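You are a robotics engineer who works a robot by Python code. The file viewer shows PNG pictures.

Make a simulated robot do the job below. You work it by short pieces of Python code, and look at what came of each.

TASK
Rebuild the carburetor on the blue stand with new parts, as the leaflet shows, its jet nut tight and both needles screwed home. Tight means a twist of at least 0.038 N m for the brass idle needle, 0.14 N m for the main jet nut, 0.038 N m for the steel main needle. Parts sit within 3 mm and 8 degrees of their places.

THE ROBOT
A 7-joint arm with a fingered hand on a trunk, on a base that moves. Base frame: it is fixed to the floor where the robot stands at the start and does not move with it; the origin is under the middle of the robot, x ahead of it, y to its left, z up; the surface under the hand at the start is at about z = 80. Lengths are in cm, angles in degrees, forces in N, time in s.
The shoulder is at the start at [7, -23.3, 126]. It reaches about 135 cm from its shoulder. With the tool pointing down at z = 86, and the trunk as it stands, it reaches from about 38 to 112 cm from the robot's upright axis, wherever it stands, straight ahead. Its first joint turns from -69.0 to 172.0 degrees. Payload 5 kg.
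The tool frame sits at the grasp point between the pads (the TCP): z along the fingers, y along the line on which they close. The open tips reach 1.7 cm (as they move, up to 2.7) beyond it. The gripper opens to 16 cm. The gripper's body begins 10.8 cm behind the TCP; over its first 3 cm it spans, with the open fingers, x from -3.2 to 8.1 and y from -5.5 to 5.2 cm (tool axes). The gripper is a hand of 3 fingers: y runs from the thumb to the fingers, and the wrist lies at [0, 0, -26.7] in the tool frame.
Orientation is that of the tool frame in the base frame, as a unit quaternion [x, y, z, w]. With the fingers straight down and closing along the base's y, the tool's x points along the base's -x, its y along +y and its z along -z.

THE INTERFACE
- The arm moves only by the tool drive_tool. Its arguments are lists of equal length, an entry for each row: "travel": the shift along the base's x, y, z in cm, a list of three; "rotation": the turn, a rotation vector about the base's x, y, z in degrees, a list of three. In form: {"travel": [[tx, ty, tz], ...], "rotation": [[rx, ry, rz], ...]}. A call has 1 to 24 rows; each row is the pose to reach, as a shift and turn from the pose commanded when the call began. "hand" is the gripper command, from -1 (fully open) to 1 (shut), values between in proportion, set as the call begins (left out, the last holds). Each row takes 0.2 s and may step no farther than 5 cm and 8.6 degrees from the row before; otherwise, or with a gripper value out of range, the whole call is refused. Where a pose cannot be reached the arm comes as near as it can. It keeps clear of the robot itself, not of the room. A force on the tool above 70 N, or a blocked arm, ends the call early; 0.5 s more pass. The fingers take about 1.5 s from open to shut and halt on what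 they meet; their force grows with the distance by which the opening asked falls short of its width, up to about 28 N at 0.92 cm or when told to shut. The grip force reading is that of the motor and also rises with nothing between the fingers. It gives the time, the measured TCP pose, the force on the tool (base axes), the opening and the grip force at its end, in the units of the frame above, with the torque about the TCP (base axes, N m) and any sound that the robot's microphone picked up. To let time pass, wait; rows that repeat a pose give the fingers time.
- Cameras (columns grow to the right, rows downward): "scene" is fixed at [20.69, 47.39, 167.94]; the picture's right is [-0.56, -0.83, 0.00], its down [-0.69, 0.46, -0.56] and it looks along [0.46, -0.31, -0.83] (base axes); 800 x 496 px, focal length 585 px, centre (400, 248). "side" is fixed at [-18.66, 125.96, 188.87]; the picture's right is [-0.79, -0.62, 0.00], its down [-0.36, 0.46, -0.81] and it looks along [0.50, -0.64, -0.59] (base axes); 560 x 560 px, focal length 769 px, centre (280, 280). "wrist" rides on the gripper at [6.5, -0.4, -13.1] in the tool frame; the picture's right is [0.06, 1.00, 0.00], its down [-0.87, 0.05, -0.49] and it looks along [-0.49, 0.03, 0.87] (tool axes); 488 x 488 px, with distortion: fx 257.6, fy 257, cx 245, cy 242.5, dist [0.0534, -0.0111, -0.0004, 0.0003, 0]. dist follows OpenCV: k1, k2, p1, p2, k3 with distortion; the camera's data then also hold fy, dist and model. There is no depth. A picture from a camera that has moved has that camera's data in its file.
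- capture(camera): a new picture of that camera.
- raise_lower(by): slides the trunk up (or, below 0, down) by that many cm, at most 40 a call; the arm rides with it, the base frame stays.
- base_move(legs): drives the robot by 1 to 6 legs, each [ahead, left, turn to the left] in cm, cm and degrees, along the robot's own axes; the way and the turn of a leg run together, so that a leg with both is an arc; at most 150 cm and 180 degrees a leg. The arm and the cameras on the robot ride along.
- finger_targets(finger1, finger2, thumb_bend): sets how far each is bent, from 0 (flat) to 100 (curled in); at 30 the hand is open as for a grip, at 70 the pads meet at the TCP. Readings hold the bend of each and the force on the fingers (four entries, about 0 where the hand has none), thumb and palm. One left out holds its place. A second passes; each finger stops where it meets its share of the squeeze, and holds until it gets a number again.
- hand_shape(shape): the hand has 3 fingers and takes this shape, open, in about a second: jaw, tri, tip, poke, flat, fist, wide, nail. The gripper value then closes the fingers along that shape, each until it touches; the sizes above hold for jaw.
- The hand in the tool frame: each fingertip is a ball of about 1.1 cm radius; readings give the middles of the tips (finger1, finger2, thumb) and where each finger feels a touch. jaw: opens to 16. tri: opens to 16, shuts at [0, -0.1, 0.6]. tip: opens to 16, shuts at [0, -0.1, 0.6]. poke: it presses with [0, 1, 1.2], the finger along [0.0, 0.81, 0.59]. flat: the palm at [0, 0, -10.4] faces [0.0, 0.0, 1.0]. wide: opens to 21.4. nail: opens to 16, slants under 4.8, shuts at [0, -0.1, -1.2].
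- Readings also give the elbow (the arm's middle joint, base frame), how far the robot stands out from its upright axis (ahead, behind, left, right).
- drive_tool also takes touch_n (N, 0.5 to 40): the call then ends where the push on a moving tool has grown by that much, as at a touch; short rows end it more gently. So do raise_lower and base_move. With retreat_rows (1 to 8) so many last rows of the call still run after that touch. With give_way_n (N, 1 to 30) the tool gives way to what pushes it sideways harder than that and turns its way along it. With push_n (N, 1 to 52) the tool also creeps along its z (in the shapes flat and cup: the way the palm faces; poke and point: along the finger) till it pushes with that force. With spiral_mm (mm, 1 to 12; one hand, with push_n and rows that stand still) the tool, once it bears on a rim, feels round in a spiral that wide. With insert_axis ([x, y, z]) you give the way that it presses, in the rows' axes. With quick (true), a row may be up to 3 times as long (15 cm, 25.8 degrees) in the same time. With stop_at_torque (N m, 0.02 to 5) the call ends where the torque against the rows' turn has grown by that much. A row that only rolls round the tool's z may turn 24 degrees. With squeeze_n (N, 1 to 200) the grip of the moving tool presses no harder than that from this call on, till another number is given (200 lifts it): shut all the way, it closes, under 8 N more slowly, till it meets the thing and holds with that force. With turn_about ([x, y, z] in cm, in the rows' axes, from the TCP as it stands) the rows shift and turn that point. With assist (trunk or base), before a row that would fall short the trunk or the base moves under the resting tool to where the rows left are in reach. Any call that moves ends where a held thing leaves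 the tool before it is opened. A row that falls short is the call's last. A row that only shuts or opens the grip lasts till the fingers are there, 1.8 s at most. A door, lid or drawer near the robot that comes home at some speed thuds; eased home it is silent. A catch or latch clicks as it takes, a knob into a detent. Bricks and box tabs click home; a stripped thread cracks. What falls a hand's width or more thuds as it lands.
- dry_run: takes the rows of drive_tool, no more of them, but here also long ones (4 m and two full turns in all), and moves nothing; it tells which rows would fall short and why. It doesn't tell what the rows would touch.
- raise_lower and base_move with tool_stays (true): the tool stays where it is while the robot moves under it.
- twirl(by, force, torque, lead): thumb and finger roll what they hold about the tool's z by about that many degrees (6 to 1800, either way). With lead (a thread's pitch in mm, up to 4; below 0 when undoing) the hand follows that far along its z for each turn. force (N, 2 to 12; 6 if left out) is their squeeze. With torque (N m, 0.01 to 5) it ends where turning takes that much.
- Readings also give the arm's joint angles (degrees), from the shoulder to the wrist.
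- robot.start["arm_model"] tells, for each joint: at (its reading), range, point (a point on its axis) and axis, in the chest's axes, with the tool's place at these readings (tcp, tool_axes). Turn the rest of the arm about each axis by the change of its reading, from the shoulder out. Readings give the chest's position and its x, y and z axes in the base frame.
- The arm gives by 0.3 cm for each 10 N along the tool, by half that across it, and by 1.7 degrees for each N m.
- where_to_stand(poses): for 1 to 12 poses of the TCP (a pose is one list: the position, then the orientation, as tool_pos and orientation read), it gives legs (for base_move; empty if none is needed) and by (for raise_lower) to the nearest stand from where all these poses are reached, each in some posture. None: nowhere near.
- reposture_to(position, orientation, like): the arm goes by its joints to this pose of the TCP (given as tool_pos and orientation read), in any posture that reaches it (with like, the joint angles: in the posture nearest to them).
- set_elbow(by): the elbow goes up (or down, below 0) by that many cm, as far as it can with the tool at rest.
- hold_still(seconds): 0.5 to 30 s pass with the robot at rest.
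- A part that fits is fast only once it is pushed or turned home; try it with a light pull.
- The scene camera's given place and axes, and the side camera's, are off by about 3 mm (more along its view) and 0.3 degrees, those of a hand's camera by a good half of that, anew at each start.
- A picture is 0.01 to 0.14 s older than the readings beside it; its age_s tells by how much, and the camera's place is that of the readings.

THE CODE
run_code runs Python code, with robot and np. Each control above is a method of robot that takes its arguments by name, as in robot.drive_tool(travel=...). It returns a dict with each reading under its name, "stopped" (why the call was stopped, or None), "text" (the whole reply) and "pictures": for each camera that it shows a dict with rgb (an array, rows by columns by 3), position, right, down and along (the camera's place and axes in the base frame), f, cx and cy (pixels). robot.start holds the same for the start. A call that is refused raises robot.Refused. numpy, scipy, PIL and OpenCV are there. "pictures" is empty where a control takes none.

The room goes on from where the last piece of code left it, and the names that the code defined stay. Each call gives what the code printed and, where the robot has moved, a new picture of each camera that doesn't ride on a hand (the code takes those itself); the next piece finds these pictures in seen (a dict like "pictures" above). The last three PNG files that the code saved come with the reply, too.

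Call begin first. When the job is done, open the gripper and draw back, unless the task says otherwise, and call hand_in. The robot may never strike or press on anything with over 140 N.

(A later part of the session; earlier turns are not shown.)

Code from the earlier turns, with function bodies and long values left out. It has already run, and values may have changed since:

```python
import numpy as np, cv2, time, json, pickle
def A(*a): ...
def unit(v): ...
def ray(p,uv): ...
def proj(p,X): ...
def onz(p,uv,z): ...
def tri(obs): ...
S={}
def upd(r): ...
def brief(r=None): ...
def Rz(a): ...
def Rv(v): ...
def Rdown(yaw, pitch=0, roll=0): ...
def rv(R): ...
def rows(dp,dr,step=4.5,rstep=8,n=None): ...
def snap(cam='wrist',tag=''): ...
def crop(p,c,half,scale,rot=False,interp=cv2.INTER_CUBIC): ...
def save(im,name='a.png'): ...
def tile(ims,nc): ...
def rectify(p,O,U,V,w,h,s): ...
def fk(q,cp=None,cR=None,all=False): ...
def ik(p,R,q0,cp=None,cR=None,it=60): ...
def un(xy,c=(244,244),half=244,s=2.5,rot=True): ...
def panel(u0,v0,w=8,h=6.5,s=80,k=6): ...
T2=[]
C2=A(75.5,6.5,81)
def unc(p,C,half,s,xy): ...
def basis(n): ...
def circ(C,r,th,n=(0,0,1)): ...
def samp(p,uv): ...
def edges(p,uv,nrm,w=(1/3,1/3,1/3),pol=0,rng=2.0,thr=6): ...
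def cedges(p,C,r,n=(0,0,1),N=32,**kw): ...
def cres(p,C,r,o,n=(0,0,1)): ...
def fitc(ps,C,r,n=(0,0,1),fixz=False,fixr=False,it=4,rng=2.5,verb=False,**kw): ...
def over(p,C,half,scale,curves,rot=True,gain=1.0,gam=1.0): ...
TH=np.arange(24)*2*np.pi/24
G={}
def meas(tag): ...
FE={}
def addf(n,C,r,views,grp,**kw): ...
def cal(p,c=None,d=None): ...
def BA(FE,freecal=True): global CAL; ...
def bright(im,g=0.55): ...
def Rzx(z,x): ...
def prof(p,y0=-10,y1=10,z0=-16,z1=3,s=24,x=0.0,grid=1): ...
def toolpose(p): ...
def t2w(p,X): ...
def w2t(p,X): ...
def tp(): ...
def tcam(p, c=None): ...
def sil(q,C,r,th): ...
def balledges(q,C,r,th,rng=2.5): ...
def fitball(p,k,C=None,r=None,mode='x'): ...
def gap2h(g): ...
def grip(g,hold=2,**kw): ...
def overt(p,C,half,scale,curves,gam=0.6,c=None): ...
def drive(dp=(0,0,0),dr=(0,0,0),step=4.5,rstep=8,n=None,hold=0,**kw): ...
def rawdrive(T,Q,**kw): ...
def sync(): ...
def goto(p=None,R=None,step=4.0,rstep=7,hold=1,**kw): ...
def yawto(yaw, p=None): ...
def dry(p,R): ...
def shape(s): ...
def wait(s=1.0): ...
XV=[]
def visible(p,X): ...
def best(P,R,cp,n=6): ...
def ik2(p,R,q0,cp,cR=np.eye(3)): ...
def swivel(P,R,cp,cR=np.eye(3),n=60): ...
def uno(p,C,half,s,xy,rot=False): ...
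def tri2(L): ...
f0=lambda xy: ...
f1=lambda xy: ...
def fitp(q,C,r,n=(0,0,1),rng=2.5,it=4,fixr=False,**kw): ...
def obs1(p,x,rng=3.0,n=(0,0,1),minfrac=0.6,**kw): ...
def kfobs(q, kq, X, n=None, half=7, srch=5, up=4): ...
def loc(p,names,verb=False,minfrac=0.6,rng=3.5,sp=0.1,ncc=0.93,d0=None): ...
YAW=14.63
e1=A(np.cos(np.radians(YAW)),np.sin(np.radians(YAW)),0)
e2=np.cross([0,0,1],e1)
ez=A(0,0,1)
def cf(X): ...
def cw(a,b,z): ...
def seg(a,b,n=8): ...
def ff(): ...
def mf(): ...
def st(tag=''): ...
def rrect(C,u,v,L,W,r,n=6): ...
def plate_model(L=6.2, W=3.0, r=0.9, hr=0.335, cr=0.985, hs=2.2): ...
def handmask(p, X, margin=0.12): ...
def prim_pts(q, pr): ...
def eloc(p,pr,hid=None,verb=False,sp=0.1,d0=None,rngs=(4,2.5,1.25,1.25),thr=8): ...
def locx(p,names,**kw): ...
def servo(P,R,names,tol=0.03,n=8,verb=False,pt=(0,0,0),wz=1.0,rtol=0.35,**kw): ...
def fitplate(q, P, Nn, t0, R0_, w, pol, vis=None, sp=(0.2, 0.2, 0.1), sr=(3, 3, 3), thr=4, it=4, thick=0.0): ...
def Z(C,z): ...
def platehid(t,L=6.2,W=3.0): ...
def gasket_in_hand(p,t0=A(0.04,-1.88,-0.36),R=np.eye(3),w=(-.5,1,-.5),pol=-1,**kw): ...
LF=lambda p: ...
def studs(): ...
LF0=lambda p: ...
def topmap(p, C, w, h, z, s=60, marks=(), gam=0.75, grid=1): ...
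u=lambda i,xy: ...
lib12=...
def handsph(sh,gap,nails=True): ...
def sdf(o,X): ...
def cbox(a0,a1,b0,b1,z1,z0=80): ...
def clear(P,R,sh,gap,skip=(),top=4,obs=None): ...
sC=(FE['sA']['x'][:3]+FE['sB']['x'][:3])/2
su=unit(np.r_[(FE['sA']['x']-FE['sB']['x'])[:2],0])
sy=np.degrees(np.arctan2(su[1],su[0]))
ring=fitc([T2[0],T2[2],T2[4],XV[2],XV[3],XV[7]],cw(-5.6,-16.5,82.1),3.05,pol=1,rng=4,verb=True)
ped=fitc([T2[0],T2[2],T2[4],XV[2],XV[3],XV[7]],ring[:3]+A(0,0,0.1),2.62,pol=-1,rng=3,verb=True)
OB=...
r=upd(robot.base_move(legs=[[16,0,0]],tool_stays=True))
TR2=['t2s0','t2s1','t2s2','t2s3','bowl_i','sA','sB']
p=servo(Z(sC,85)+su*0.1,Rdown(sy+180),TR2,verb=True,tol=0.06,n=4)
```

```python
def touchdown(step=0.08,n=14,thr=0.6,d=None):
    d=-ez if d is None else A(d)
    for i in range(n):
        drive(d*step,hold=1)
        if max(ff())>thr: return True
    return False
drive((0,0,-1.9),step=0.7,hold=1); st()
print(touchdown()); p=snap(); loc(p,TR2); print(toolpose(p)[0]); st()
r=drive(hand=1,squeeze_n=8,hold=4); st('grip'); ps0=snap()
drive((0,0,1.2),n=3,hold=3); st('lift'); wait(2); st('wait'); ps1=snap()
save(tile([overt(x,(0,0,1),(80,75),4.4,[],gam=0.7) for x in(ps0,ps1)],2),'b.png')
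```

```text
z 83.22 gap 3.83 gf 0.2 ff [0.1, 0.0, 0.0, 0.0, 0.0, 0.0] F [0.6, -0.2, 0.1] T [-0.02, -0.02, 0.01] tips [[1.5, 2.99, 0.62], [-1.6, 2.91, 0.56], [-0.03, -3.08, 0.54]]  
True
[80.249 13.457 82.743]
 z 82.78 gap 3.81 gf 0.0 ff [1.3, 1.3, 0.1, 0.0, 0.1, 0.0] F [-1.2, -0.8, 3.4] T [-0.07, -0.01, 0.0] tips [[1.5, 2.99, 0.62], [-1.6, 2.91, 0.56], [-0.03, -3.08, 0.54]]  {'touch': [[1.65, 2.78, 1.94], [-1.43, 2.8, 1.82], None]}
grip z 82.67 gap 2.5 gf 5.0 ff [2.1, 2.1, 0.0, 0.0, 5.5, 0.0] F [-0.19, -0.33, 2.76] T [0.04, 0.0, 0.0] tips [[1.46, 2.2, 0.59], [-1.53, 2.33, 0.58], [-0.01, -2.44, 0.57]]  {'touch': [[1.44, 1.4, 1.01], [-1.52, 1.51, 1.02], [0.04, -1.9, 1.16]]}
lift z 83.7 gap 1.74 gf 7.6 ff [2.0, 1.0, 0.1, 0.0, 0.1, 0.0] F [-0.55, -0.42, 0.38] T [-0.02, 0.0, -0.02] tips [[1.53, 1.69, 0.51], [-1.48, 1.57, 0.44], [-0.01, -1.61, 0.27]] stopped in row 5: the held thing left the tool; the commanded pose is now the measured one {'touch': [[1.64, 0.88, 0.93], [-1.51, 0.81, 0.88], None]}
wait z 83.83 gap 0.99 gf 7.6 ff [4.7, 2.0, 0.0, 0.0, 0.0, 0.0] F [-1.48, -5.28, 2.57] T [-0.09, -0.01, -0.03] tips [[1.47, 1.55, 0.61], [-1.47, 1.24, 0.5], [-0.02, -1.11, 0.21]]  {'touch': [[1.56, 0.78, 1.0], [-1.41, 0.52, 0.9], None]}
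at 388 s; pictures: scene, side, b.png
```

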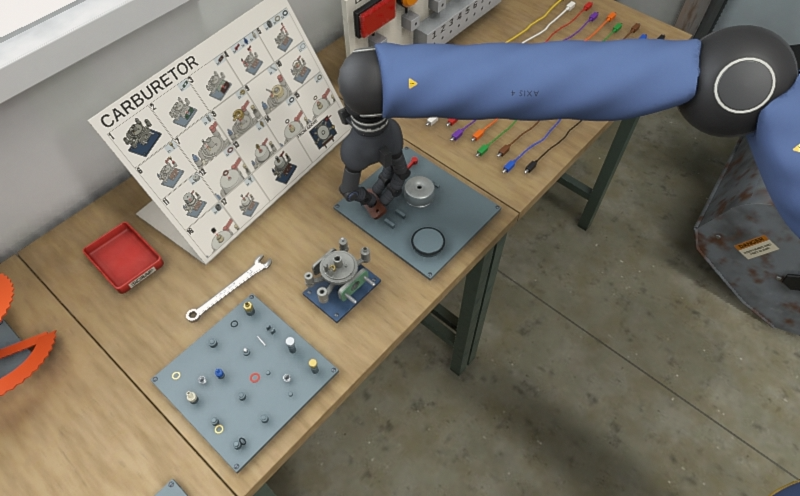

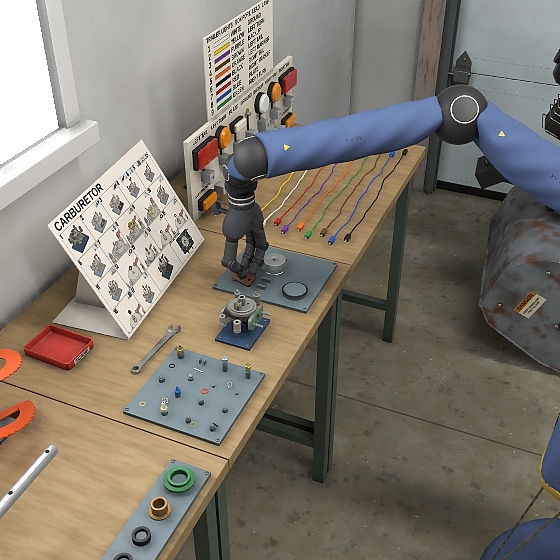

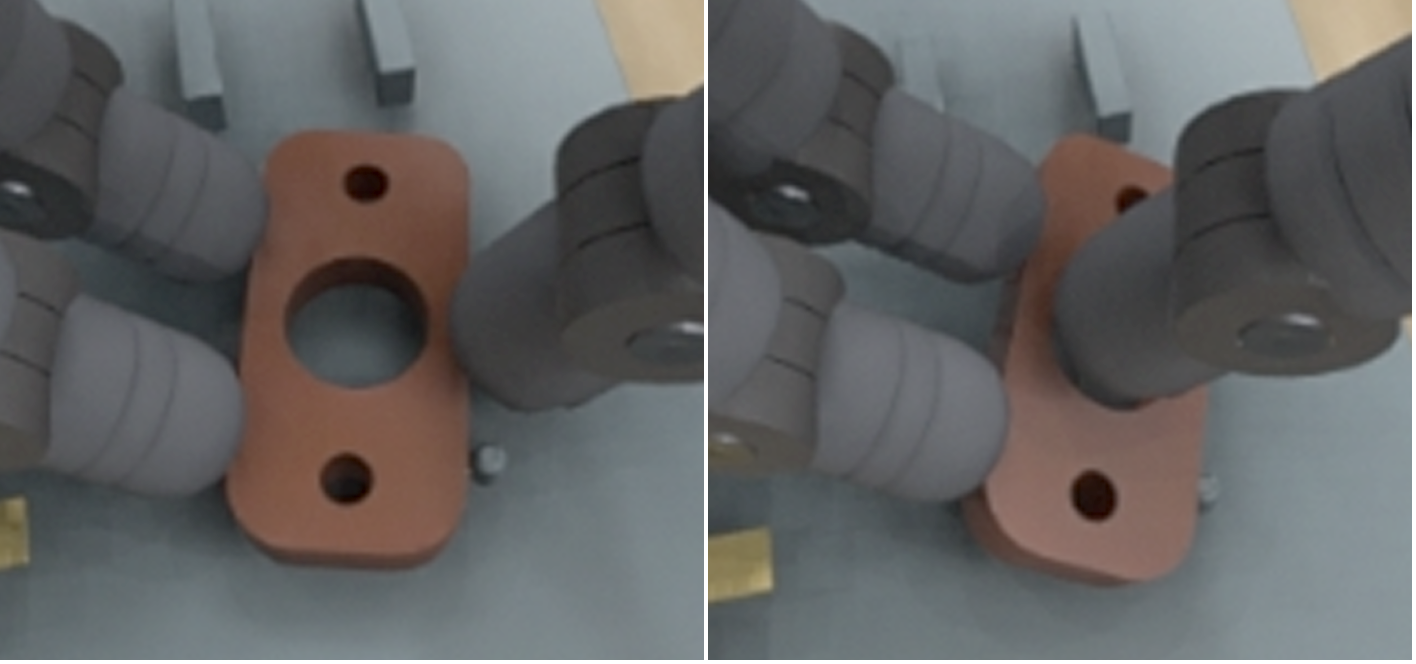

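```python
grip(1.6,hold=2); st(); drive((0,0,-0.3),hand=gap2h(2.4),hold=2); st(); grip(3.8,hold=3); st()
drive((0,0,2.5),step=1,hold=1); p=snap(); loc(p,['t2s0','t2s1','t2s2','bowl_i'],verb=True)
save(over(p,sC,(130,90),5,[circ(FE[k]['x'][:3],FE[k]['x'][3],TH) for k in TR2],gam=0.7),'b.png')
```

```text
z 83.81 gap 1.72 gf 0.1 ff [0.0, 0.1, 0.1, 0.1, 0.0, 0.0] F [-0.72, -1.84, 1.2] T [0.0, 0.0, 0.0] tips [[1.49, 1.89, 0.74], [-1.56, 1.96, 0.59], [-0.05, -2.04, 0.54]]  
 z 83.4 gap 2.45 gf 0.1 ff [0.1, 0.0, 0.0, 0.0, 0.0, 0.1] F [0.64, 0.18, -0.22] T [-0.02, -0.01, 0.0] tips [[1.46, 2.2, 0.69], [-1.49, 2.23, 0.53], [0.04, -2.38, 0.47]]  
 z 83.41 gap 3.8 gf 0.0 ff [0.0, 0.0, 0.0, 0.1, 0.0, 0.0] F [0.15, -0.12, -0.18] T [0.01, -0.02, 0.02] tips [[1.53, 2.96, 0.7], [-1.5, 3.04, 0.62], [0.0, -3.13, 0.59]]  
loc [ 0.093  0.047  0.034  0.007 -0.008  0.016] sd [0.017 0.022 0.027] t2s0:0.01 t2s2:0.02
at 395 s; pictures: scene, side, b.png
```

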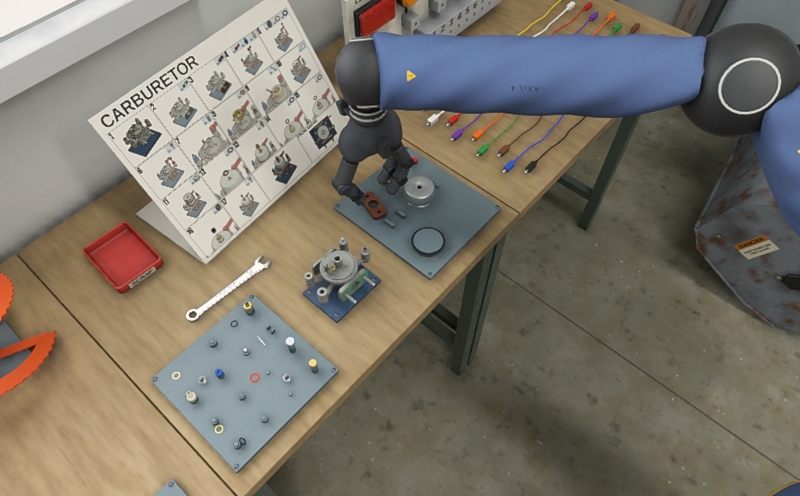

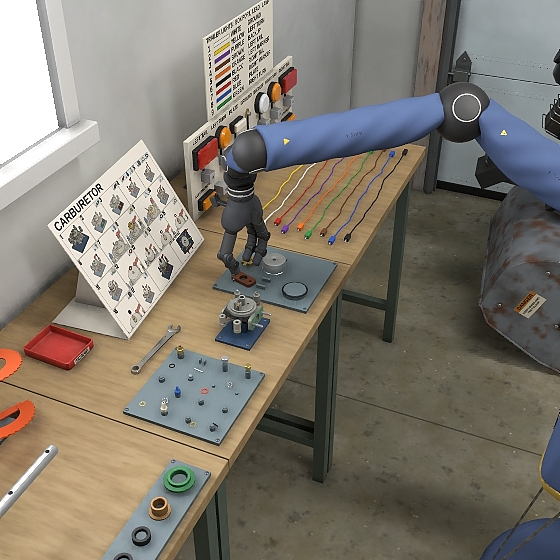

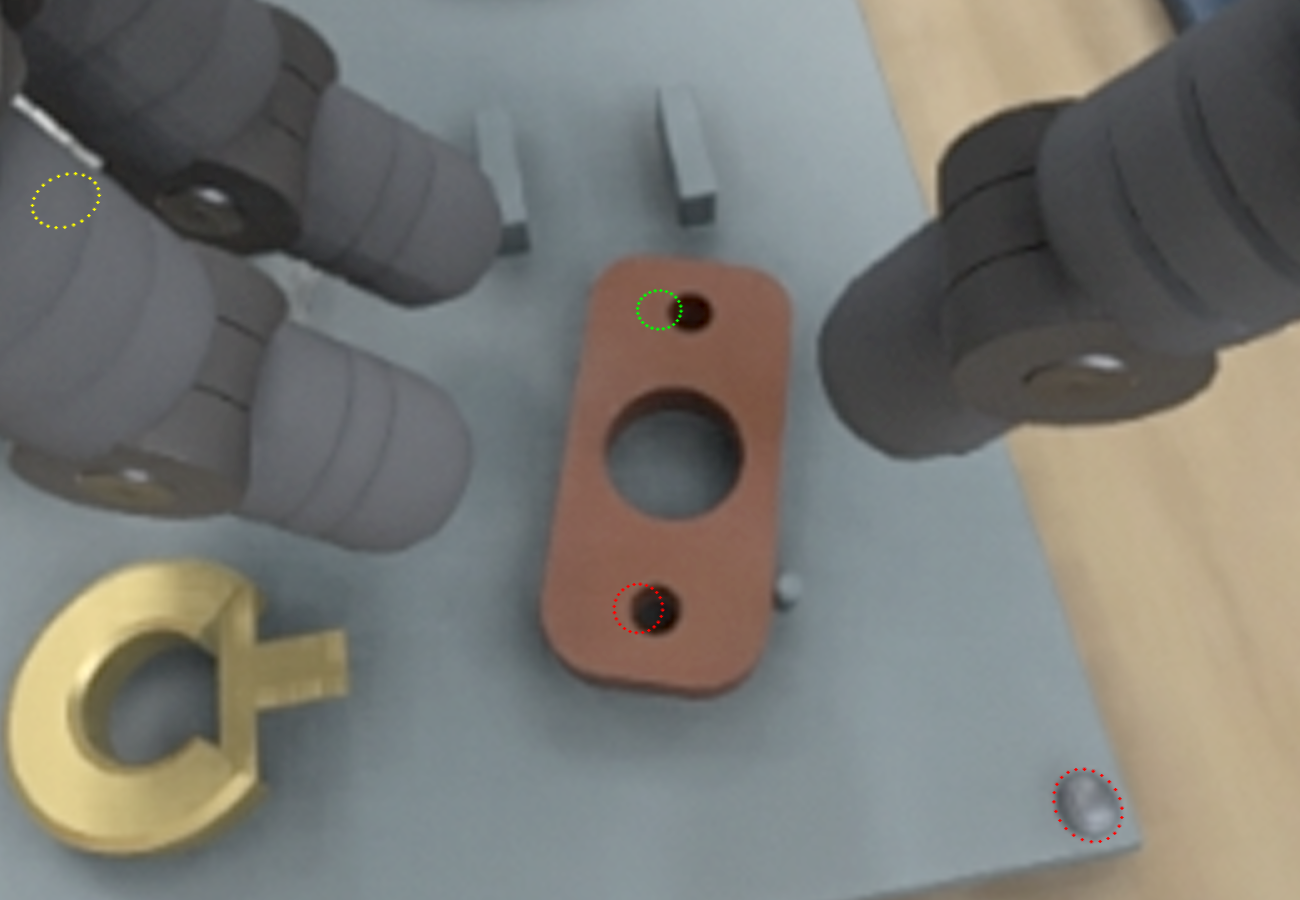

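```python
SP,SN=plate_model(hr=0.32)
def Rplate(u): u=unit(u); return np.c_[np.cross(u,-ez),u,-ez]
t,R,i=fitplate(cal(p),SP,SN,sC+A(0,0.37,0),Rplate(Rz(-2.5)@su),(1,-.5,-.5),-1,vis=lambda X:~handmask(p,w2t(p,X)),thick=0.9,sp=(.3,.3,.05),sr=(0.3,0.3,4),it=5); print(t,R[:,1],i['n'],i['sd'],i['x'])
sC=t.copy(); su=unit(np.r_[R[:2,1],0]); sy=np.degrees(np.arctan2(su[1],su[0]))
save(over(p,sC,(100,70),6,[i['X']],gam=0.7),'b.png')
for yaw in (sy,sy+180):
    for sh in (-0.8,-0.4,0,0.4,0.8): print(round(yaw),sh,clear(Z(sC,80.68)+su*sh,Rdown(yaw),'nail',3.5,top=3))
```

```text
[80.161 13.763 81.786] [ 0.999 -0.043  0.001] 103 [0.01  0.003 0.03  0.272 0.243 0.107 0.003] [-0.007 -0.026 -0.02  -0.036 -0.045 -0.628 -0.002]
-2 -0.8 [(-0.79, 'bowl', 2), (0.21, 'lpeg', 1), (1.29, 'barR', 2)]
-2 -0.4 [(-0.61, 'bowl', 2), (0.01, 'lpeg', 1), (1.53, 'float', 2)]
-2 0 [(-0.4, 'bowl', 2), (-0.1, 'lpeg', 1), (1.15, 'float', 2)]
-2 0.4 [(-0.16, 'bowl', 2), (-0.06, 'lpeg', 1), (0.77, 'float', 2)]
-2 0.8 [(0.09, 'lpeg', 1), (0.11, 'bowl', 2), (0.41, 'float', 2)]
178 -0.8 [(-0.7, 'bowl', 1), (-0.06, 'barR', 1), (0.69, 'float', 0)]
178 -0.4 [(-0.7, 'bowl', 1), (0.34, 'barR', 1), (0.34, 'float', 0)]
178 0 [(-0.65, 'bowl', 1), (0.01, 'float', 0), (0.34, 'tab', 0)]
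178 0.4 [(-0.55, 'bowl', 1), (-0.28, 'float', 0), (-0.05, 'tab', 0)]
178 0.8 [(-0.47, 'float', 0), (-0.41, 'bowl', 1), (-0.41, 'tab', 0)]
at 395 s; pictures: b.png
```

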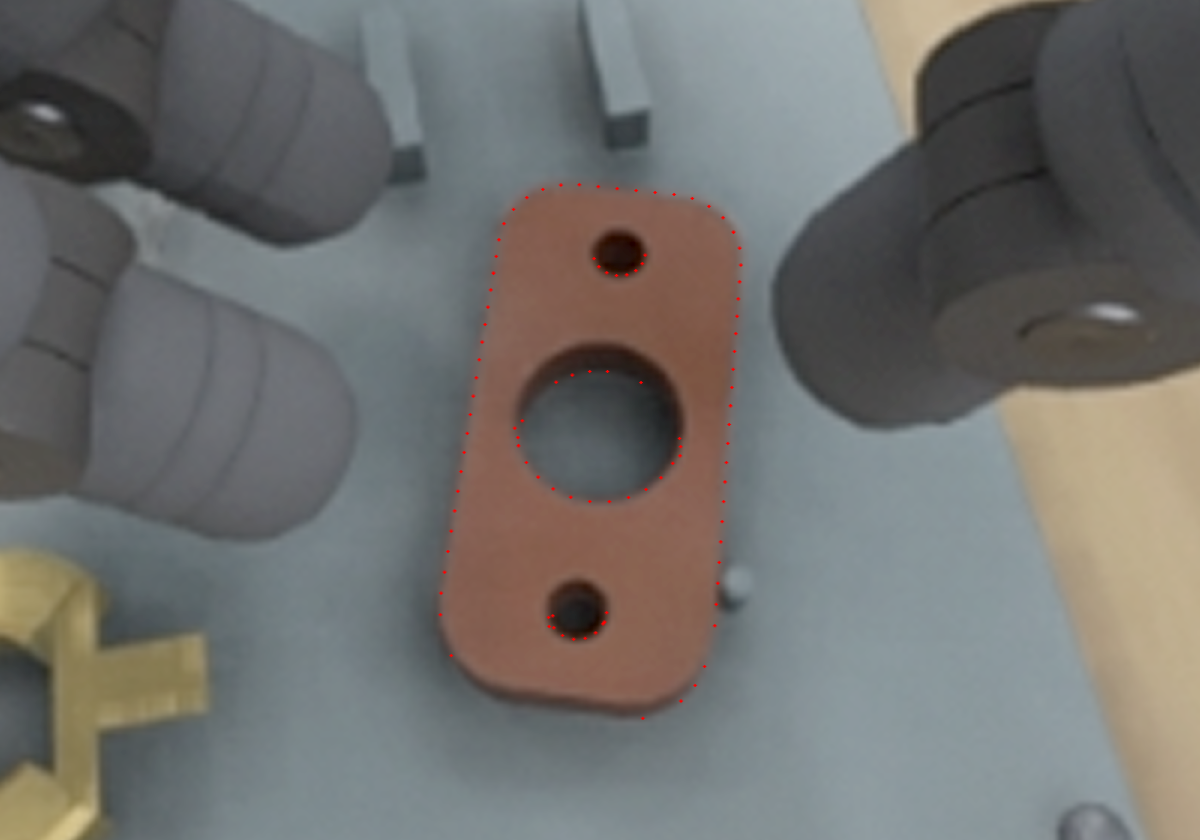

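```python
outl=rrect((0,0,0),A(1,0,0),A(0,1,0),6.2,3.0,0.9,5); outl=np.r_[outl,seg(outl[4],outl[5],14),seg(outl[14],outl[15],14),seg(outl[9],outl[10],4),seg(outl[19],outl[0],4)]
OB['scr']=('cyl',FE['t2s0']['x'],0.45,81.1)
res=[]
for da in np.arange(-0.5,4.1,0.5):
  for db in np.arange(-1.5,3.1,0.5):
    for dth in range(-60,61,10):
        C=sC+e1*da+e2*db; X=outl@Rz(sy+dth).T+Z(C,81.0)
        if min(sdf(o,X).min() for o in OB.values())<0.12: continue
        pl=(G['peg']-C)@Rz(sy+dth)
        if abs(pl[0])<3.1 and abs(pl[1])<1.5: continue
        if pl[1]<0 and abs(pl[0])<3.3: continue
        for fl in (0,180):
            for sh in (-0.5,0,0.5):
                P=Z(C,80.68)+Rz(sy+dth)@A(sh,0,0)
                c=min(clear(P,Rdown(sy+dth+fl),'nail',g,top=1)[0][0] for g in (3.6,2.8))
                if c>0.2: res.append((round(np.hypot(da,db)+abs(dth)/15,1),da,db,dth,fl,sh,c))
res.sort(); print(len(res)); [print(r) for r in res[:25]]
```

```text
15
(np.float64(5.4), np.float64(2.5), np.float64(-1.0), 40, 0, 0.5, 0.21)
(np.float64(5.8), np.float64(3.0), np.float64(-1.0), 40, 0, 0, 0.22)
(np.float64(6.3), np.float64(3.5), np.float64(-1.0), 40, 0, -0.5, 0.26)
(np.float64(6.4), np.float64(3.0), np.float64(-0.5), 50, 0, 0, 0.3)
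(np.float64(6.7), np.float64(4.0), np.float64(-0.5), 40, 180, 0.5, 0.35)
(np.float64(6.7), np.float64(4.0), np.float64(0.0), 40, 180, 0, 0.23)
(np.float64(6.7), np.float64(4.0), np.float64(0.0), 40, 180, 0.5, 0.66)
(np.float64(7.0), np.float64(3.0), np.float64(-0.5), 60, 0, 0.5, 0.3)
(np.float64(7.0), np.float64(3.5), np.float64(-1.0), 50, 0, 0, 0.21)
(np.float64(7.3), np.float64(4.0), np.float64(0.0), 50, 180, 0.5, 0.29)
(np.float64(7.5), np.float64(3.5), np.float64(-0.5), 60, 0, 0, 0.26)
(np.float64(7.5), np.float64(3.5), np.float64(0.0), 60, 0, -0.5, 0.22)
(np.float64(7.5), np.float64(4.0), np.float64(-1.0), 50, 0, -0.5, 0.27)
(np.float64(8.0), np.float64(4.0), np.float64(0.5), 60, 180, 0.5, 0.35)
(np.float64(8.1), np.float64(4.0), np.float64(-1.0), 60, 0, 0, 0.27)
at 395 s; pictures: none, as the robot has not moved
```

```python
TR2=['t2s0','t2s1','t2s2','t2s3','bowl_i']
Rs=Rdown(sy+180,0,2.0)
print(clear(Z(sC,82.72)-su*0.1,Rs,'tip',3.8))
p=servo(Z(sC,84.6)-su*0.1,Rs,TR2,tol=0.06,n=4,pt=(0,-0.07,0))
drive((0,0,-1.55),step=0.7,hold=1); print(touchdown()); st()
drive((0,0,-0.06),hold=2); st()
r=drive(hand=1,squeeze_n=2.5,hold=8); st('grip'); ps0=snap()
drive((0,0,0.45),n=3,hold=2); st('lift'); ps1=snap(); wait(2); st('wait'); ps2=snap()
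save(tile([overt(x,(0,0,1),(60,75),4,[],gam=0.7) for x in(ps0,ps1,ps2)],3),'b.png')
```

```text
[(0.59, 'bowl', 1), (0.69, 'barR', 1), (0.69, 'tab', 0), (0.86, 'lpeg', 2)]
servo end [-0.009  0.041 -0.041] [-0.246 -0.015  0.214] it 4 n 2
True
 z 82.83 gap 3.79 gf 0.0 ff [0.0, 0.0, 0.0, 0.0, 1.4, 0.0] F [-0.5, 0.5, 1.4] T [0.05, 0.03, 0.03] tips [[1.53, 2.96, 0.7], [-1.5, 3.04, 0.62], [0.0, -3.13, 0.59]]  {'touch': [None, None, [0.08, -3.44, 1.79]]}
 z 82.88 gap 3.66 gf 0.1 ff [0.0, 0.0, 0.0, 0.0, 4.0, 0.0] F [0.11, 0.28, 3.86] T [0.16, -0.01, 0.03] tips [[1.53, 2.96, 0.7], [-1.5, 3.04, 0.62], [0.0, -3.13, 0.59]]  {'touch': [None, None, [0.09, -3.52, 1.93]]}
grip z 82.87 gap 2.27 gf 2.4 ff [2.1, 1.3, 0.1, 0.0, 5.8, 0.0] F [-0.06, 1.07, 4.16] T [0.1, 0.01, -0.01] tips [[1.55, 2.2, 0.71], [-1.5, 2.25, 0.63], [-0.05, -2.54, 0.54]]  {'touch': [[1.52, 1.38, 1.1], [-1.46, 1.44, 1.05], [0.01, -2.21, 1.5]]}
lift z 83.09 gap 2.17 gf 2.7 ff [1.0, 0.5, 0.1, 0.0, 0.9, 0.0] F [-0.58, -0.46, 1.13] T [0.0, -0.01, 0.01] tips [[1.47, 2.0, 0.63], [-1.55, 2.1, 0.57], [-0.03, -2.22, 0.38]]  {'touch': [[1.52, 1.37, 1.4], [-1.52, 1.62, 1.37], [-0.06, -1.46, 1.34]]}
wait z 83.1 gap 2.19 gf 2.4 ff [1.2, 0.6, 0.1, 0.2, 0.9, 0.0] F [-0.28, -0.44, 1.42] T [-0.01, 0.03, -0.01] tips [[1.45, 1.9, 0.62], [-1.41, 2.01, 0.58], [-0.03, -2.22, 0.38]]  {'touch': [[1.54, 1.44, 1.37], [-1.46, 1.51, 1.42], [-0.08, -1.56, 1.3]]}
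at 407 s; pictures: scene, side, b.png
```

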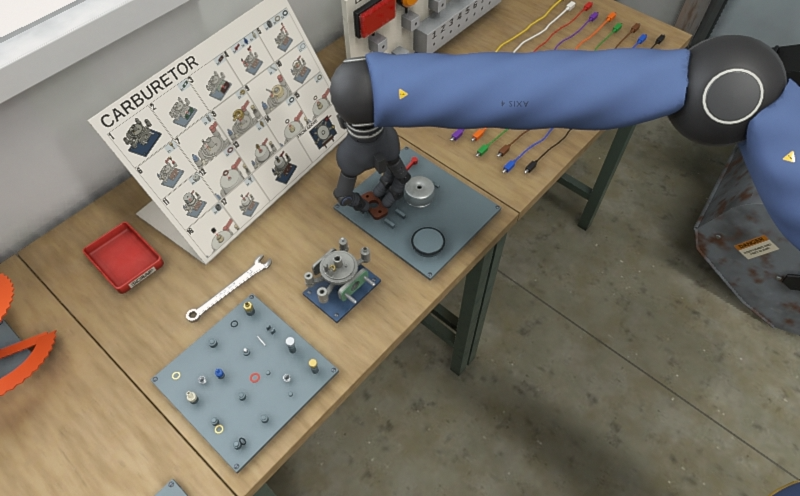

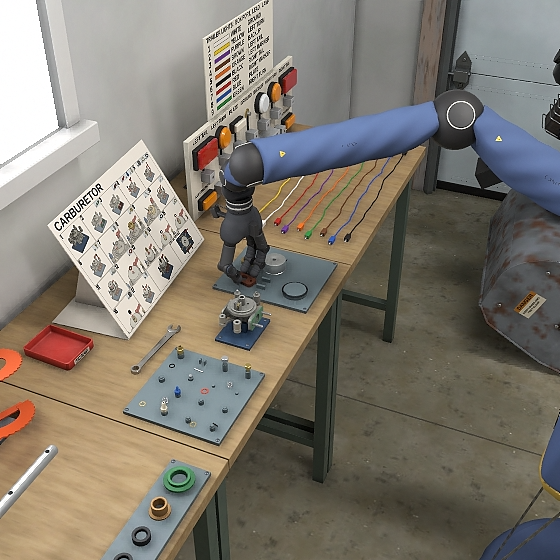

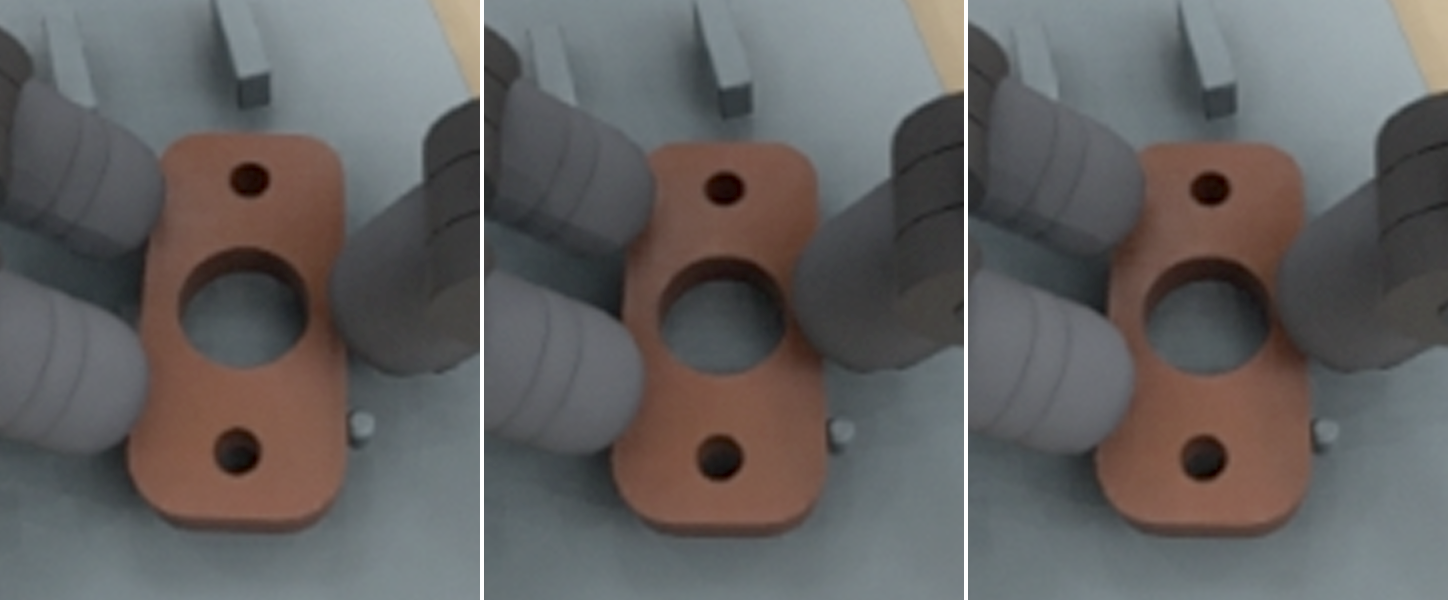

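```python
def pathclear(W,gap=2.3):
    out=[]
    for (C0_,t0_),(C1_,t1_) in zip(W[:-1],W[1:]):
        m=[]
        for u in np.linspace(0,1,9):
            C=C0_+(C1_-C0_)*u; th=t0_+(t1_-t0_)*u
            X=outl@Rz(th).T+Z(C,81.0); o=min((round(sdf(o,X).min(),2),n) for n,o in OB.items())
            m.append((clear(Z(C,82.85),Rdown(th+180,0,2),'tip',gap,top=1)[0],o))
        out.append((min(x[0] for x in m),min(x[1] for x in m[2:])))
    return out
sv=np.cross(ez,su)
W=[(sC,sy),(sC-sv*0.75,sy),(sC-sv*0.75+su*1.7,sy),(sC+e1*3.3-e2*1.2,sy+12),(sC+e1*4.2-e2*0.3,sy+30),(sC+e1*4.0+e2*0.0,sy+42)]
for x in pathclear(W): print(x)
C,th=W[-1]; print(cf(C))
for sh in (0,0.25,0.5): print(clear(Z(C,80.68)+Rz(th)@A(sh,0,0),Rdown(th+180),'nail',3.6))
for th2 in (sy+20,sy+30):
  for da,db in[(4,-1),(4.5,-1),(4.5,-0.5),(4.5,0)]:
    print(th2,da,db,[clear(Z(sC+e1*da+e2*db,80.68)+Rz(th2)@A(sh,0,0),Rdown(th2+f),'nail',3.6,top=1) for sh in(0,0.5) for f in(0,180)])
print(cf(FE['t2s0']['x']))
```

```text
((0.35, 'lpeg', 2), (np.float64(0.16), 'lpeg'))
((-0.52, 'lpeg', 2), (np.float64(0.71), 'lpeg'))
((-0.52, 'lpeg', 2), (np.float64(0.49), 'lpeg'))
((0.23, 'lpeg', 2), (np.float64(0.17), 'lpeg'))
((0.16, 'lpeg', 2), (np.float64(0.16), 'lpeg'))
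[ 11.616 -16.167  81.786]
[(0.38, 'lpeg', 2), (0.52, 'float', 1), (0.81, 'tab', 1), (1.5, 'scr', 2)]
[(0.57, 'lpeg', 2), (0.76, 'float', 1), (1.06, 'tab', 1), (1.27, 'scr', 2)]
[(0.77, 'lpeg', 2), (0.99, 'float', 1), (1.04, 'scr', 2), (1.31, 'tab', 1)]
17.543911345817513 4 -1 [[(-0.48, 'lpeg', 0)], [(-0.75, 'tab', 1)], [(-0.16, 'lpeg', 0)], [(-0.65, 'float', 1)]]
17.543911345817513 4.5 -1 [[(-0.17, 'lpeg', 0)], [(-0.66, 'float', 1)], [(0.26, 'lpeg', 0)], [(-0.49, 'float', 1)]]
17.543911345817513 4.5 -0.5 [[(0.1, 'float', 2)], [(-0.51, 'float', 1)], [(0.4, 'scr', 1)], [(-0.39, 'float', 1)]]
17.543911345817513 4.5 0 [[(0.08, 'scr', 1)], [(-0.4, 'float', 1)], [(0.26, 'scr', 1)], [(-0.17, 'float', 1)]]
27.543911345817513 4 -1 [[(-0.75, 'lpeg', 0)], [(-0.61, 'float', 1)], [(-0.61, 'lpeg', 0)], [(-0.31, 'float', 1)]]
27.543911345817513 4.5 -1 [[(-0.66, 'lpeg', 0)], [(-0.32, 'float', 1)], [(-0.25, 'lpeg', 0)], [(0.06, 'float', 1)]]
27.543911345817513 4.5 -0.5 [[(-0.32, 'lpeg', 0)], [(-0.19, 'float', 1)], [(0.04, 'lpeg', 0)], [(0.21, 'float', 1)]]
27.543911345817513 4.5 0 [[(-0.05, 'scr', 1)], [(0.02, 'float', 1)], [(-0.04, 'scr', 1)], [(0.18, 'scr', 2)]]
[ 12.861 -11.83   80.914   0.421]
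at 407 s; pictures: none, as the robot has not moved
```

```python
grip(3.8,hold=3); drive((0,0,5),step=1.5); shape('nail'); grip(2.1,hold=3)
def yawto(yaw,p=None):
    x=-S['cR'][:,0]; y0=np.degrees(np.arctan2(x[1],x[0])); j7=S['r']['joint angles'][6]
    est=75-j7; y0=y0+360*np.round((est-y0)/360)
    p0=S['cp'].copy(); p=p0 if p is None else A(p); n=int(np.ceil(abs(yaw-y0)/120)) or 1
    for i in range(1,n+1): r=goto(p0+(p-p0)*i/n,Rdown(y0+(yaw-y0)*i/n))
    return r
yawto(sy-90,Z(sC,86)+su*2); print(S['r']['joint angles'])
p=snap(); loc(p,TR2,verb=True)
t,R,i=fitplate(cal(p),SP,SN,sC,Rplate(su),(1,-.5,-.5),-1,vis=lambda X:~handmask(p,w2t(p,X)),thick=0.82,sp=(.3,.3,.05),sr=(0.3,0.3,4),it=5); print(t,R[:,1],i['n'],i['sd'],i['x'])
save(over(p,sC,(130,90),5,[i['X']],gam=0.7),'b.png')
```

```text
[117.8, -13.1, -131.4, 44.4, -76.6, 52.5, 145.7]
loc [ 0.118 -0.063 -0.071 -0.04  -0.071  0.033] sd [0.018 0.017 0.019] t2s0:0.04 t2s1:0.13 bowl_i:0.14
[80.146 13.688 81.767] [ 1.    -0.008 -0.003] 102 [0.004 0.009 0.025 0.264 0.253 0.148 0.003] [-0.015 -0.075 -0.019  0.169  0.165  2.025  0.004]
at 423 s; pictures: scene, side, b.png
```

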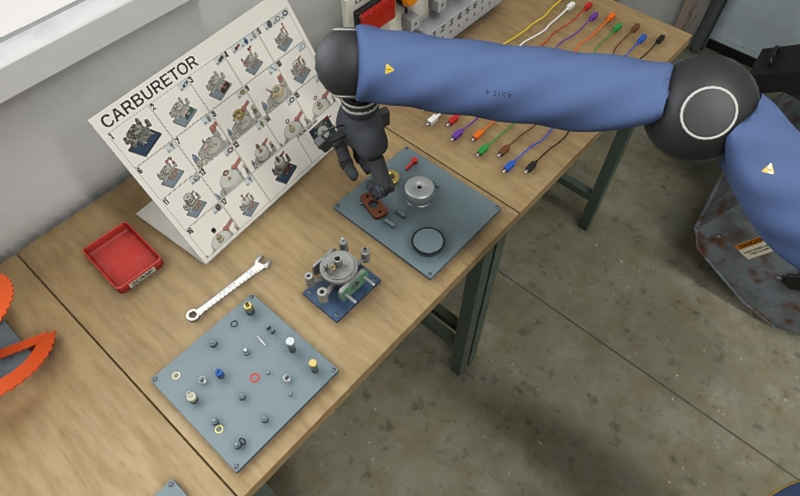

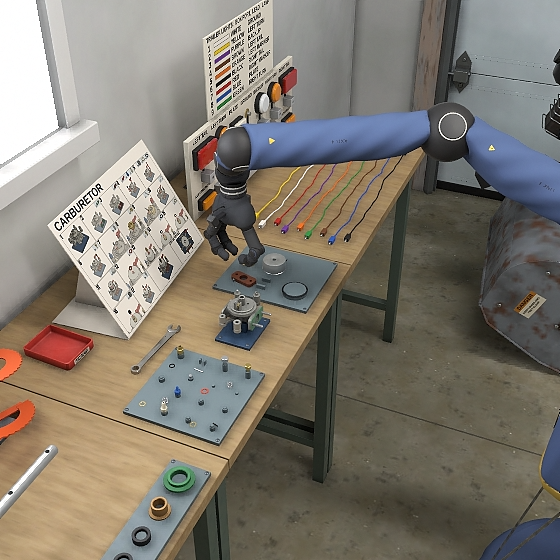

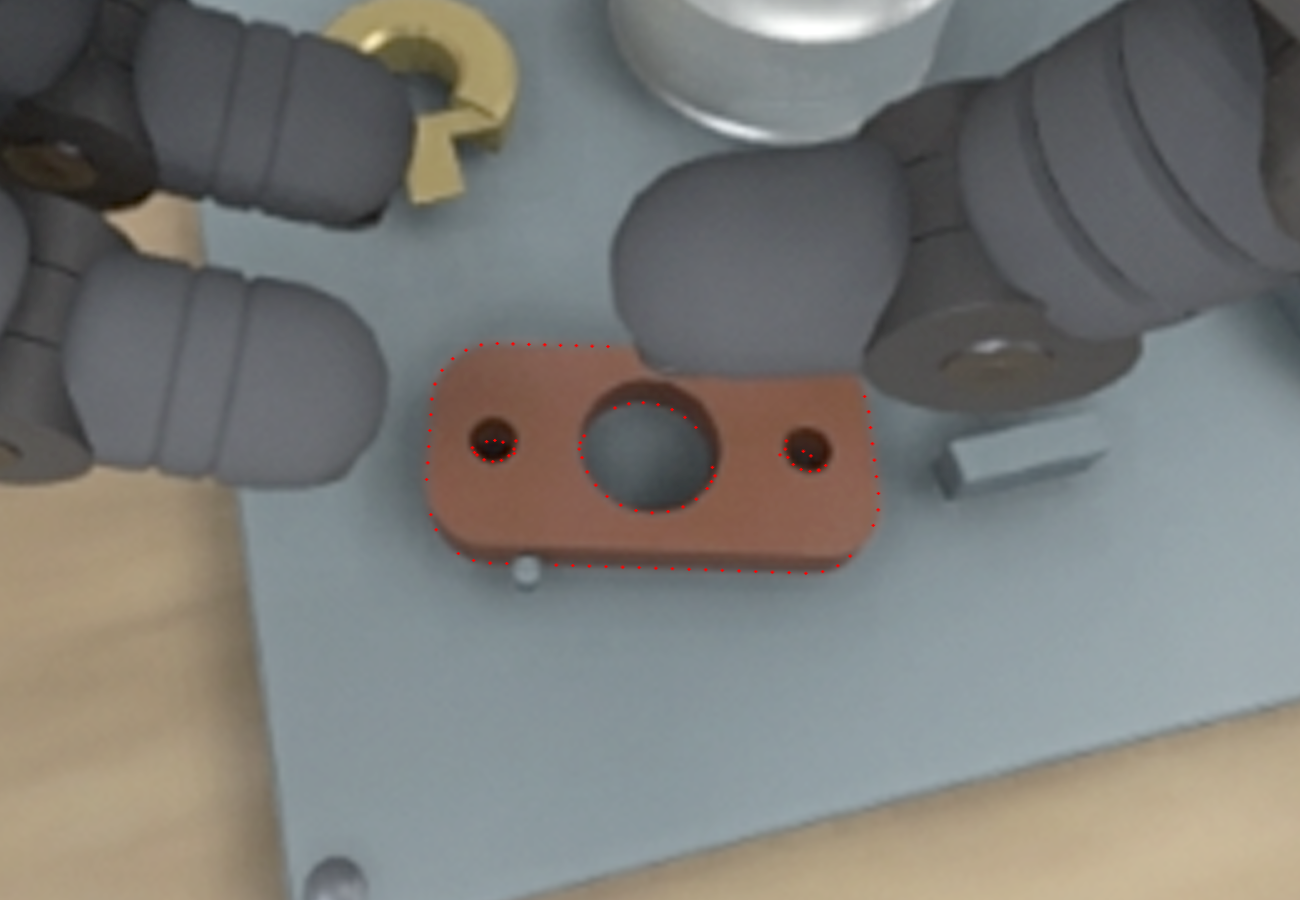

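```python
sC=t.copy(); su=unit(np.r_[R[:2,1],0]); sy=np.degrees(np.arctan2(su[1],su[0]))
FE['sA']['x'][:3]=sC+su*2.2; FE['sB']['x'][:3]=sC-su*2.2
goto(Z(sC,82.6)+su*2.13,Rdown(sy-90))
p=servo(Z(sC,82.0)+su*2.13,Rdown(sy-90),TR2+['sA'],tol=0.04,n=6,wz=0.3)
drive((0,0,-0.3),hold=1)
print(touchdown(0.06,12,0.4)); p=snap(); loc(p,TR2+['sA'],verb=True); print(toolpose(p)[0],w2t(p,sC)); st()
save(overt(p,(0,-1,0),(100,55),6.5,[],gam=0.7),'b.png')
```

```text
servo end [-0.041  0.01   0.015] [ 0.186 -0.089 -0.172] it 6 n 4
True
loc [ 0.131  0.104 -0.056 -0.01  -0.08   0.098] sd [0.012 0.01  0.013] t2s0:0.05 t2s1:0.12 bowl_i:0.20 sA:0.11
[82.295 13.589 81.561] [ 0.088 -2.15  -0.202]
 z 81.65 gap 2.19 gf 0.1 ff [0.0, 0.0, 0.0, 0.0, 1.2, 0.0] F [0.2, 0.2, 0.8] T [-0.01, 0.02, 0.01] tips [[1.45, 2.14, -1.22], [-1.46, 2.11, -1.26], [0.03, -2.23, -1.29]]  {'touch': [None, None, [-0.36, -1.46, -0.14]]}
at 430 s; pictures: scene, side, b.png
```

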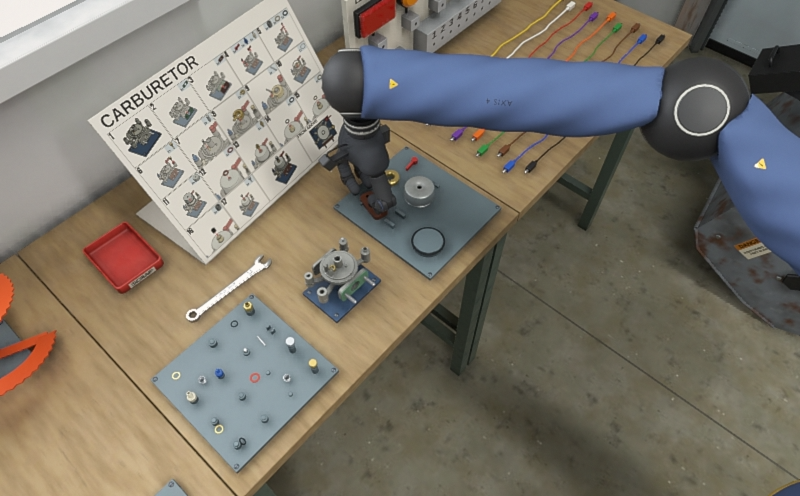

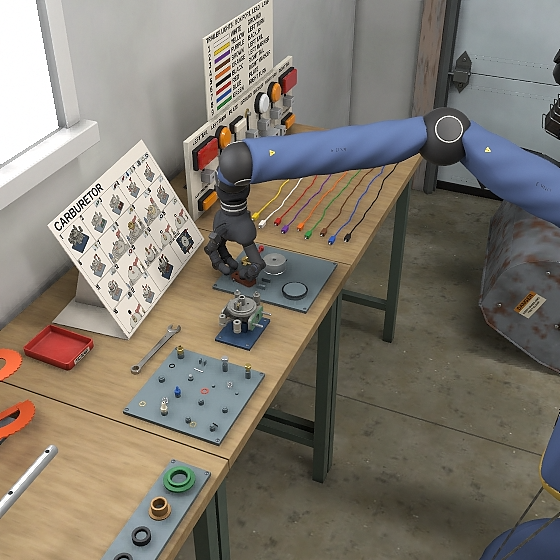

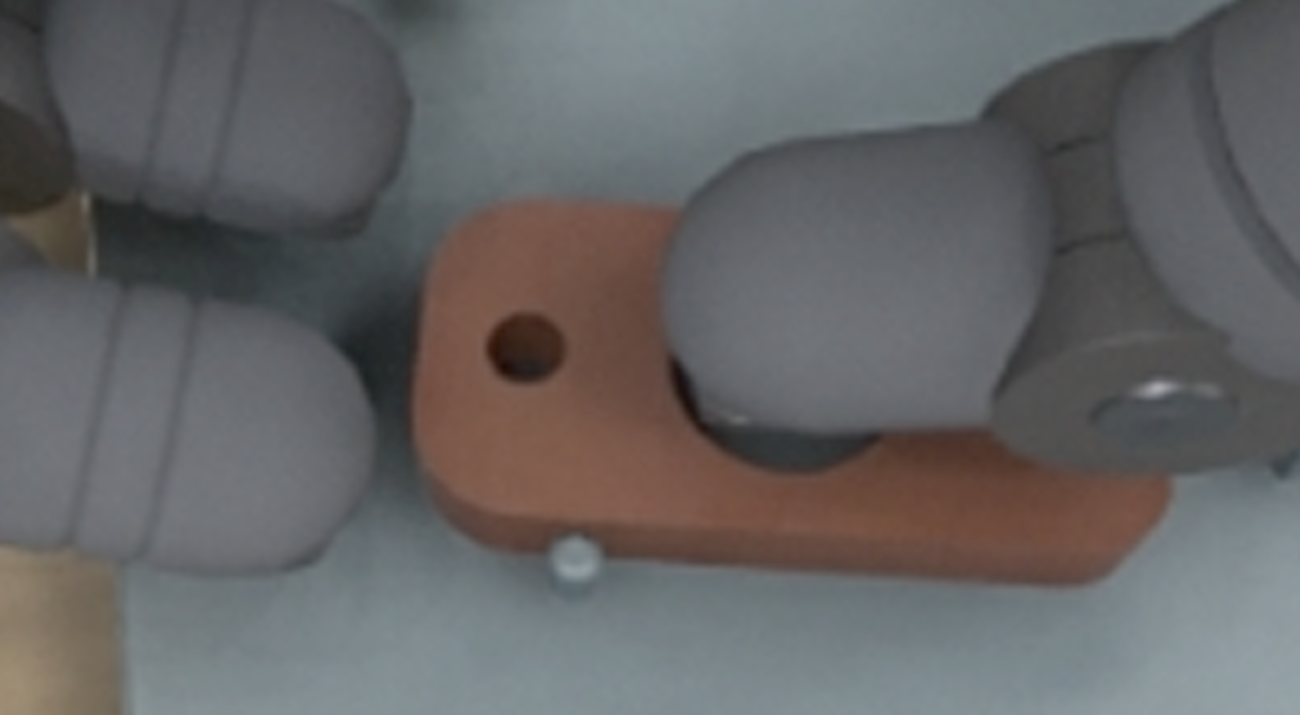

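```python
drive((0,0,0.25),hold=1)
p=servo(Z(sC,81.8)+su*1.98,Rdown(sy-90),TR2+['sA'],tol=0.04,n=6,wz=0.3)
print(touchdown(0.06,12,0.4)); p=snap(); loc(p,TR2+['sA'],verb=True); print(toolpose(p)[0],w2t(p,sC)); st()
```

```text
servo end [-0.019  0.024 -0.046] [ 0.107 -0.125 -0.201] it 1 n 4
True
loc [-0.017 -0.147 -0.097 -0.04  -0.033 -0.049] sd [0.012 0.01  0.013] t2s0:0.05 t2s1:0.09 bowl_i:0.07 sA:0.12
[82.15 13.68 81.43] [-0.002 -2.004 -0.334]
 z 81.49 gap 2.18 gf 0.1 ff [0.0, 0.0, 0.1, 0.1, 0.6, 0.0] F [-0.5, 0.3, 0.0] T [0.02, 0.01, -0.01] tips [[1.45, 2.14, -1.22], [-1.46, 2.11, -1.26], [0.03, -2.23, -1.29]]  {'touch': [None, None, [-0.02, -3.01, -0.27]]}
at 436 s; pictures: scene, side
```

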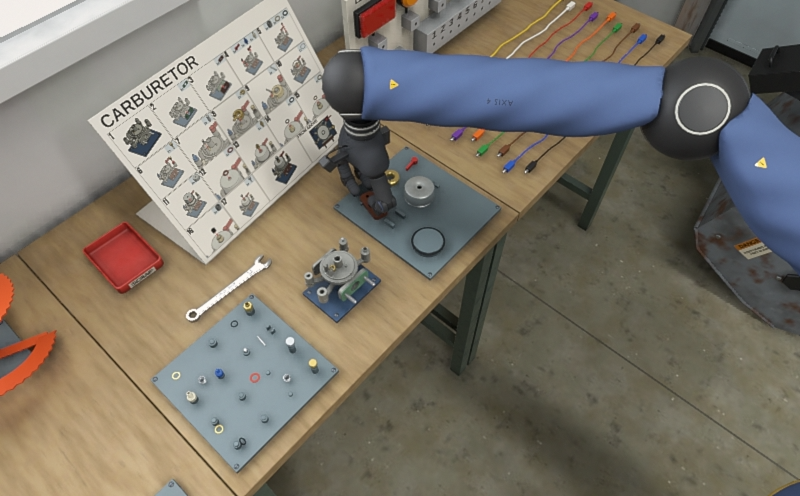

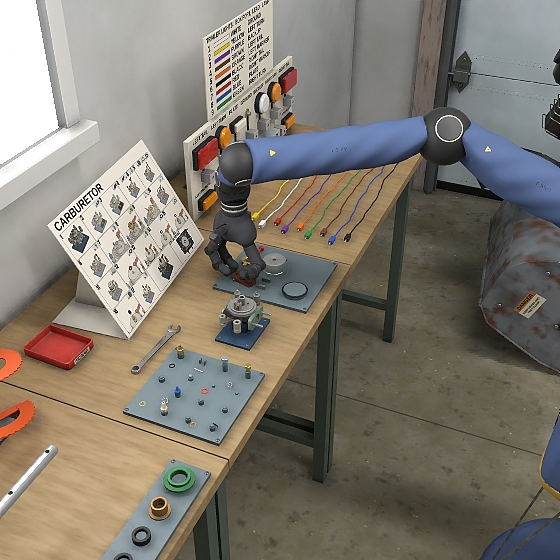

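```python
r=drive(hand=1,squeeze_n=5,push_n=2,hold=4); st('grip'); ps0=snap()
drive((0,0,0.7),n=3,hold=2); st('lift'); ps1=snap(); wait(3); st('wait'); ps2=snap()
def spacer_in_hand(p,t0=A(0,-1.86,-0.33),R=np.eye(3),w=(1,-.5,-.5),pol=-1,**kw):
    t,R,i=fitplate(tcam(p),SP,SN,t0,R,w,pol,vis=lambda X:~handmask(p,X),thick=0.8,**kw); print('spacer',t,rv(R),'n',i['n'],'sd',i['sd'],'grow',i['x'][6].round(3),i['med'].round(2)); return t,R,i
ims=[]
for x in(ps0,ps1,ps2):
    t,R,i=spacer_in_hand(x); ims.append(overt(x,(0,-1,0),(90,45),5,[i['X']],gam=0.7))
save(tile(ims,1),'b.png')
```

```text
grip z 81.49 gap 1.68 gf 4.8 ff [2.5, 1.6, 0.0, 0.1, 5.5, 0.0] F [-0.17, 0.12, 2.85] T [0.02, 0.0, 0.02] tips [[1.43, 1.88, -1.3], [-1.46, 1.86, -1.25], [0.04, -2.0, -1.32]]  {'touch': [[1.16, 1.23, -0.2], [-1.01, 1.16, -0.23], [0.09, -1.13, -0.2]]}
lift z 82.11 gap 1.65 gf 4.7 ff [2.3, 1.3, 0.1, 0.0, 4.7, 0.0] F [0.24, 0.05, -0.23] T [-0.02, 0.01, -0.01] tips [[1.43, 1.88, -1.3], [-1.46, 1.86, -1.25], [0.04, -2.0, -1.32]]  {'touch': [[1.22, 1.22, -0.14], [-1.08, 1.28, -0.19], [0.1, -1.21, -0.26]]}
wait z 82.11 gap 1.65 gf 4.8 ff [2.3, 1.3, 0.0, 0.0, 4.7, 0.0] F [-0.12, 0.09, -0.25] T [0.0, -0.01, 0.02] tips [[1.43, 1.88, -1.3], [-1.46, 1.86, -1.25], [0.04, -2.0, -1.32]]  {'touch': [[1.16, 1.24, -0.16], [-1.03, 1.17, -0.22], [0.11, -1.24, -0.15]]}
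spacer [ 0.058 -1.916 -0.424] [0.075 0.345 0.387] n 54 sd [0.016 0.006 0.035 0.703 0.587 0.266 0.006] grow 0.003 0.1
spacer [ 0.029 -1.913 -0.325] [0.167 0.023 0.593] n 54 sd [0.017 0.007 0.039 0.799 0.63  0.299 0.006] grow 0.012 0.12
spacer [ 0.018 -1.914 -0.311] [ 0.619 -0.226  0.702] n 55 sd [0.017 0.01  0.039 0.844 0.607 0.326 0.006] grow 0.014 0.11
at 442 s; pictures: scene, side, b.png
```

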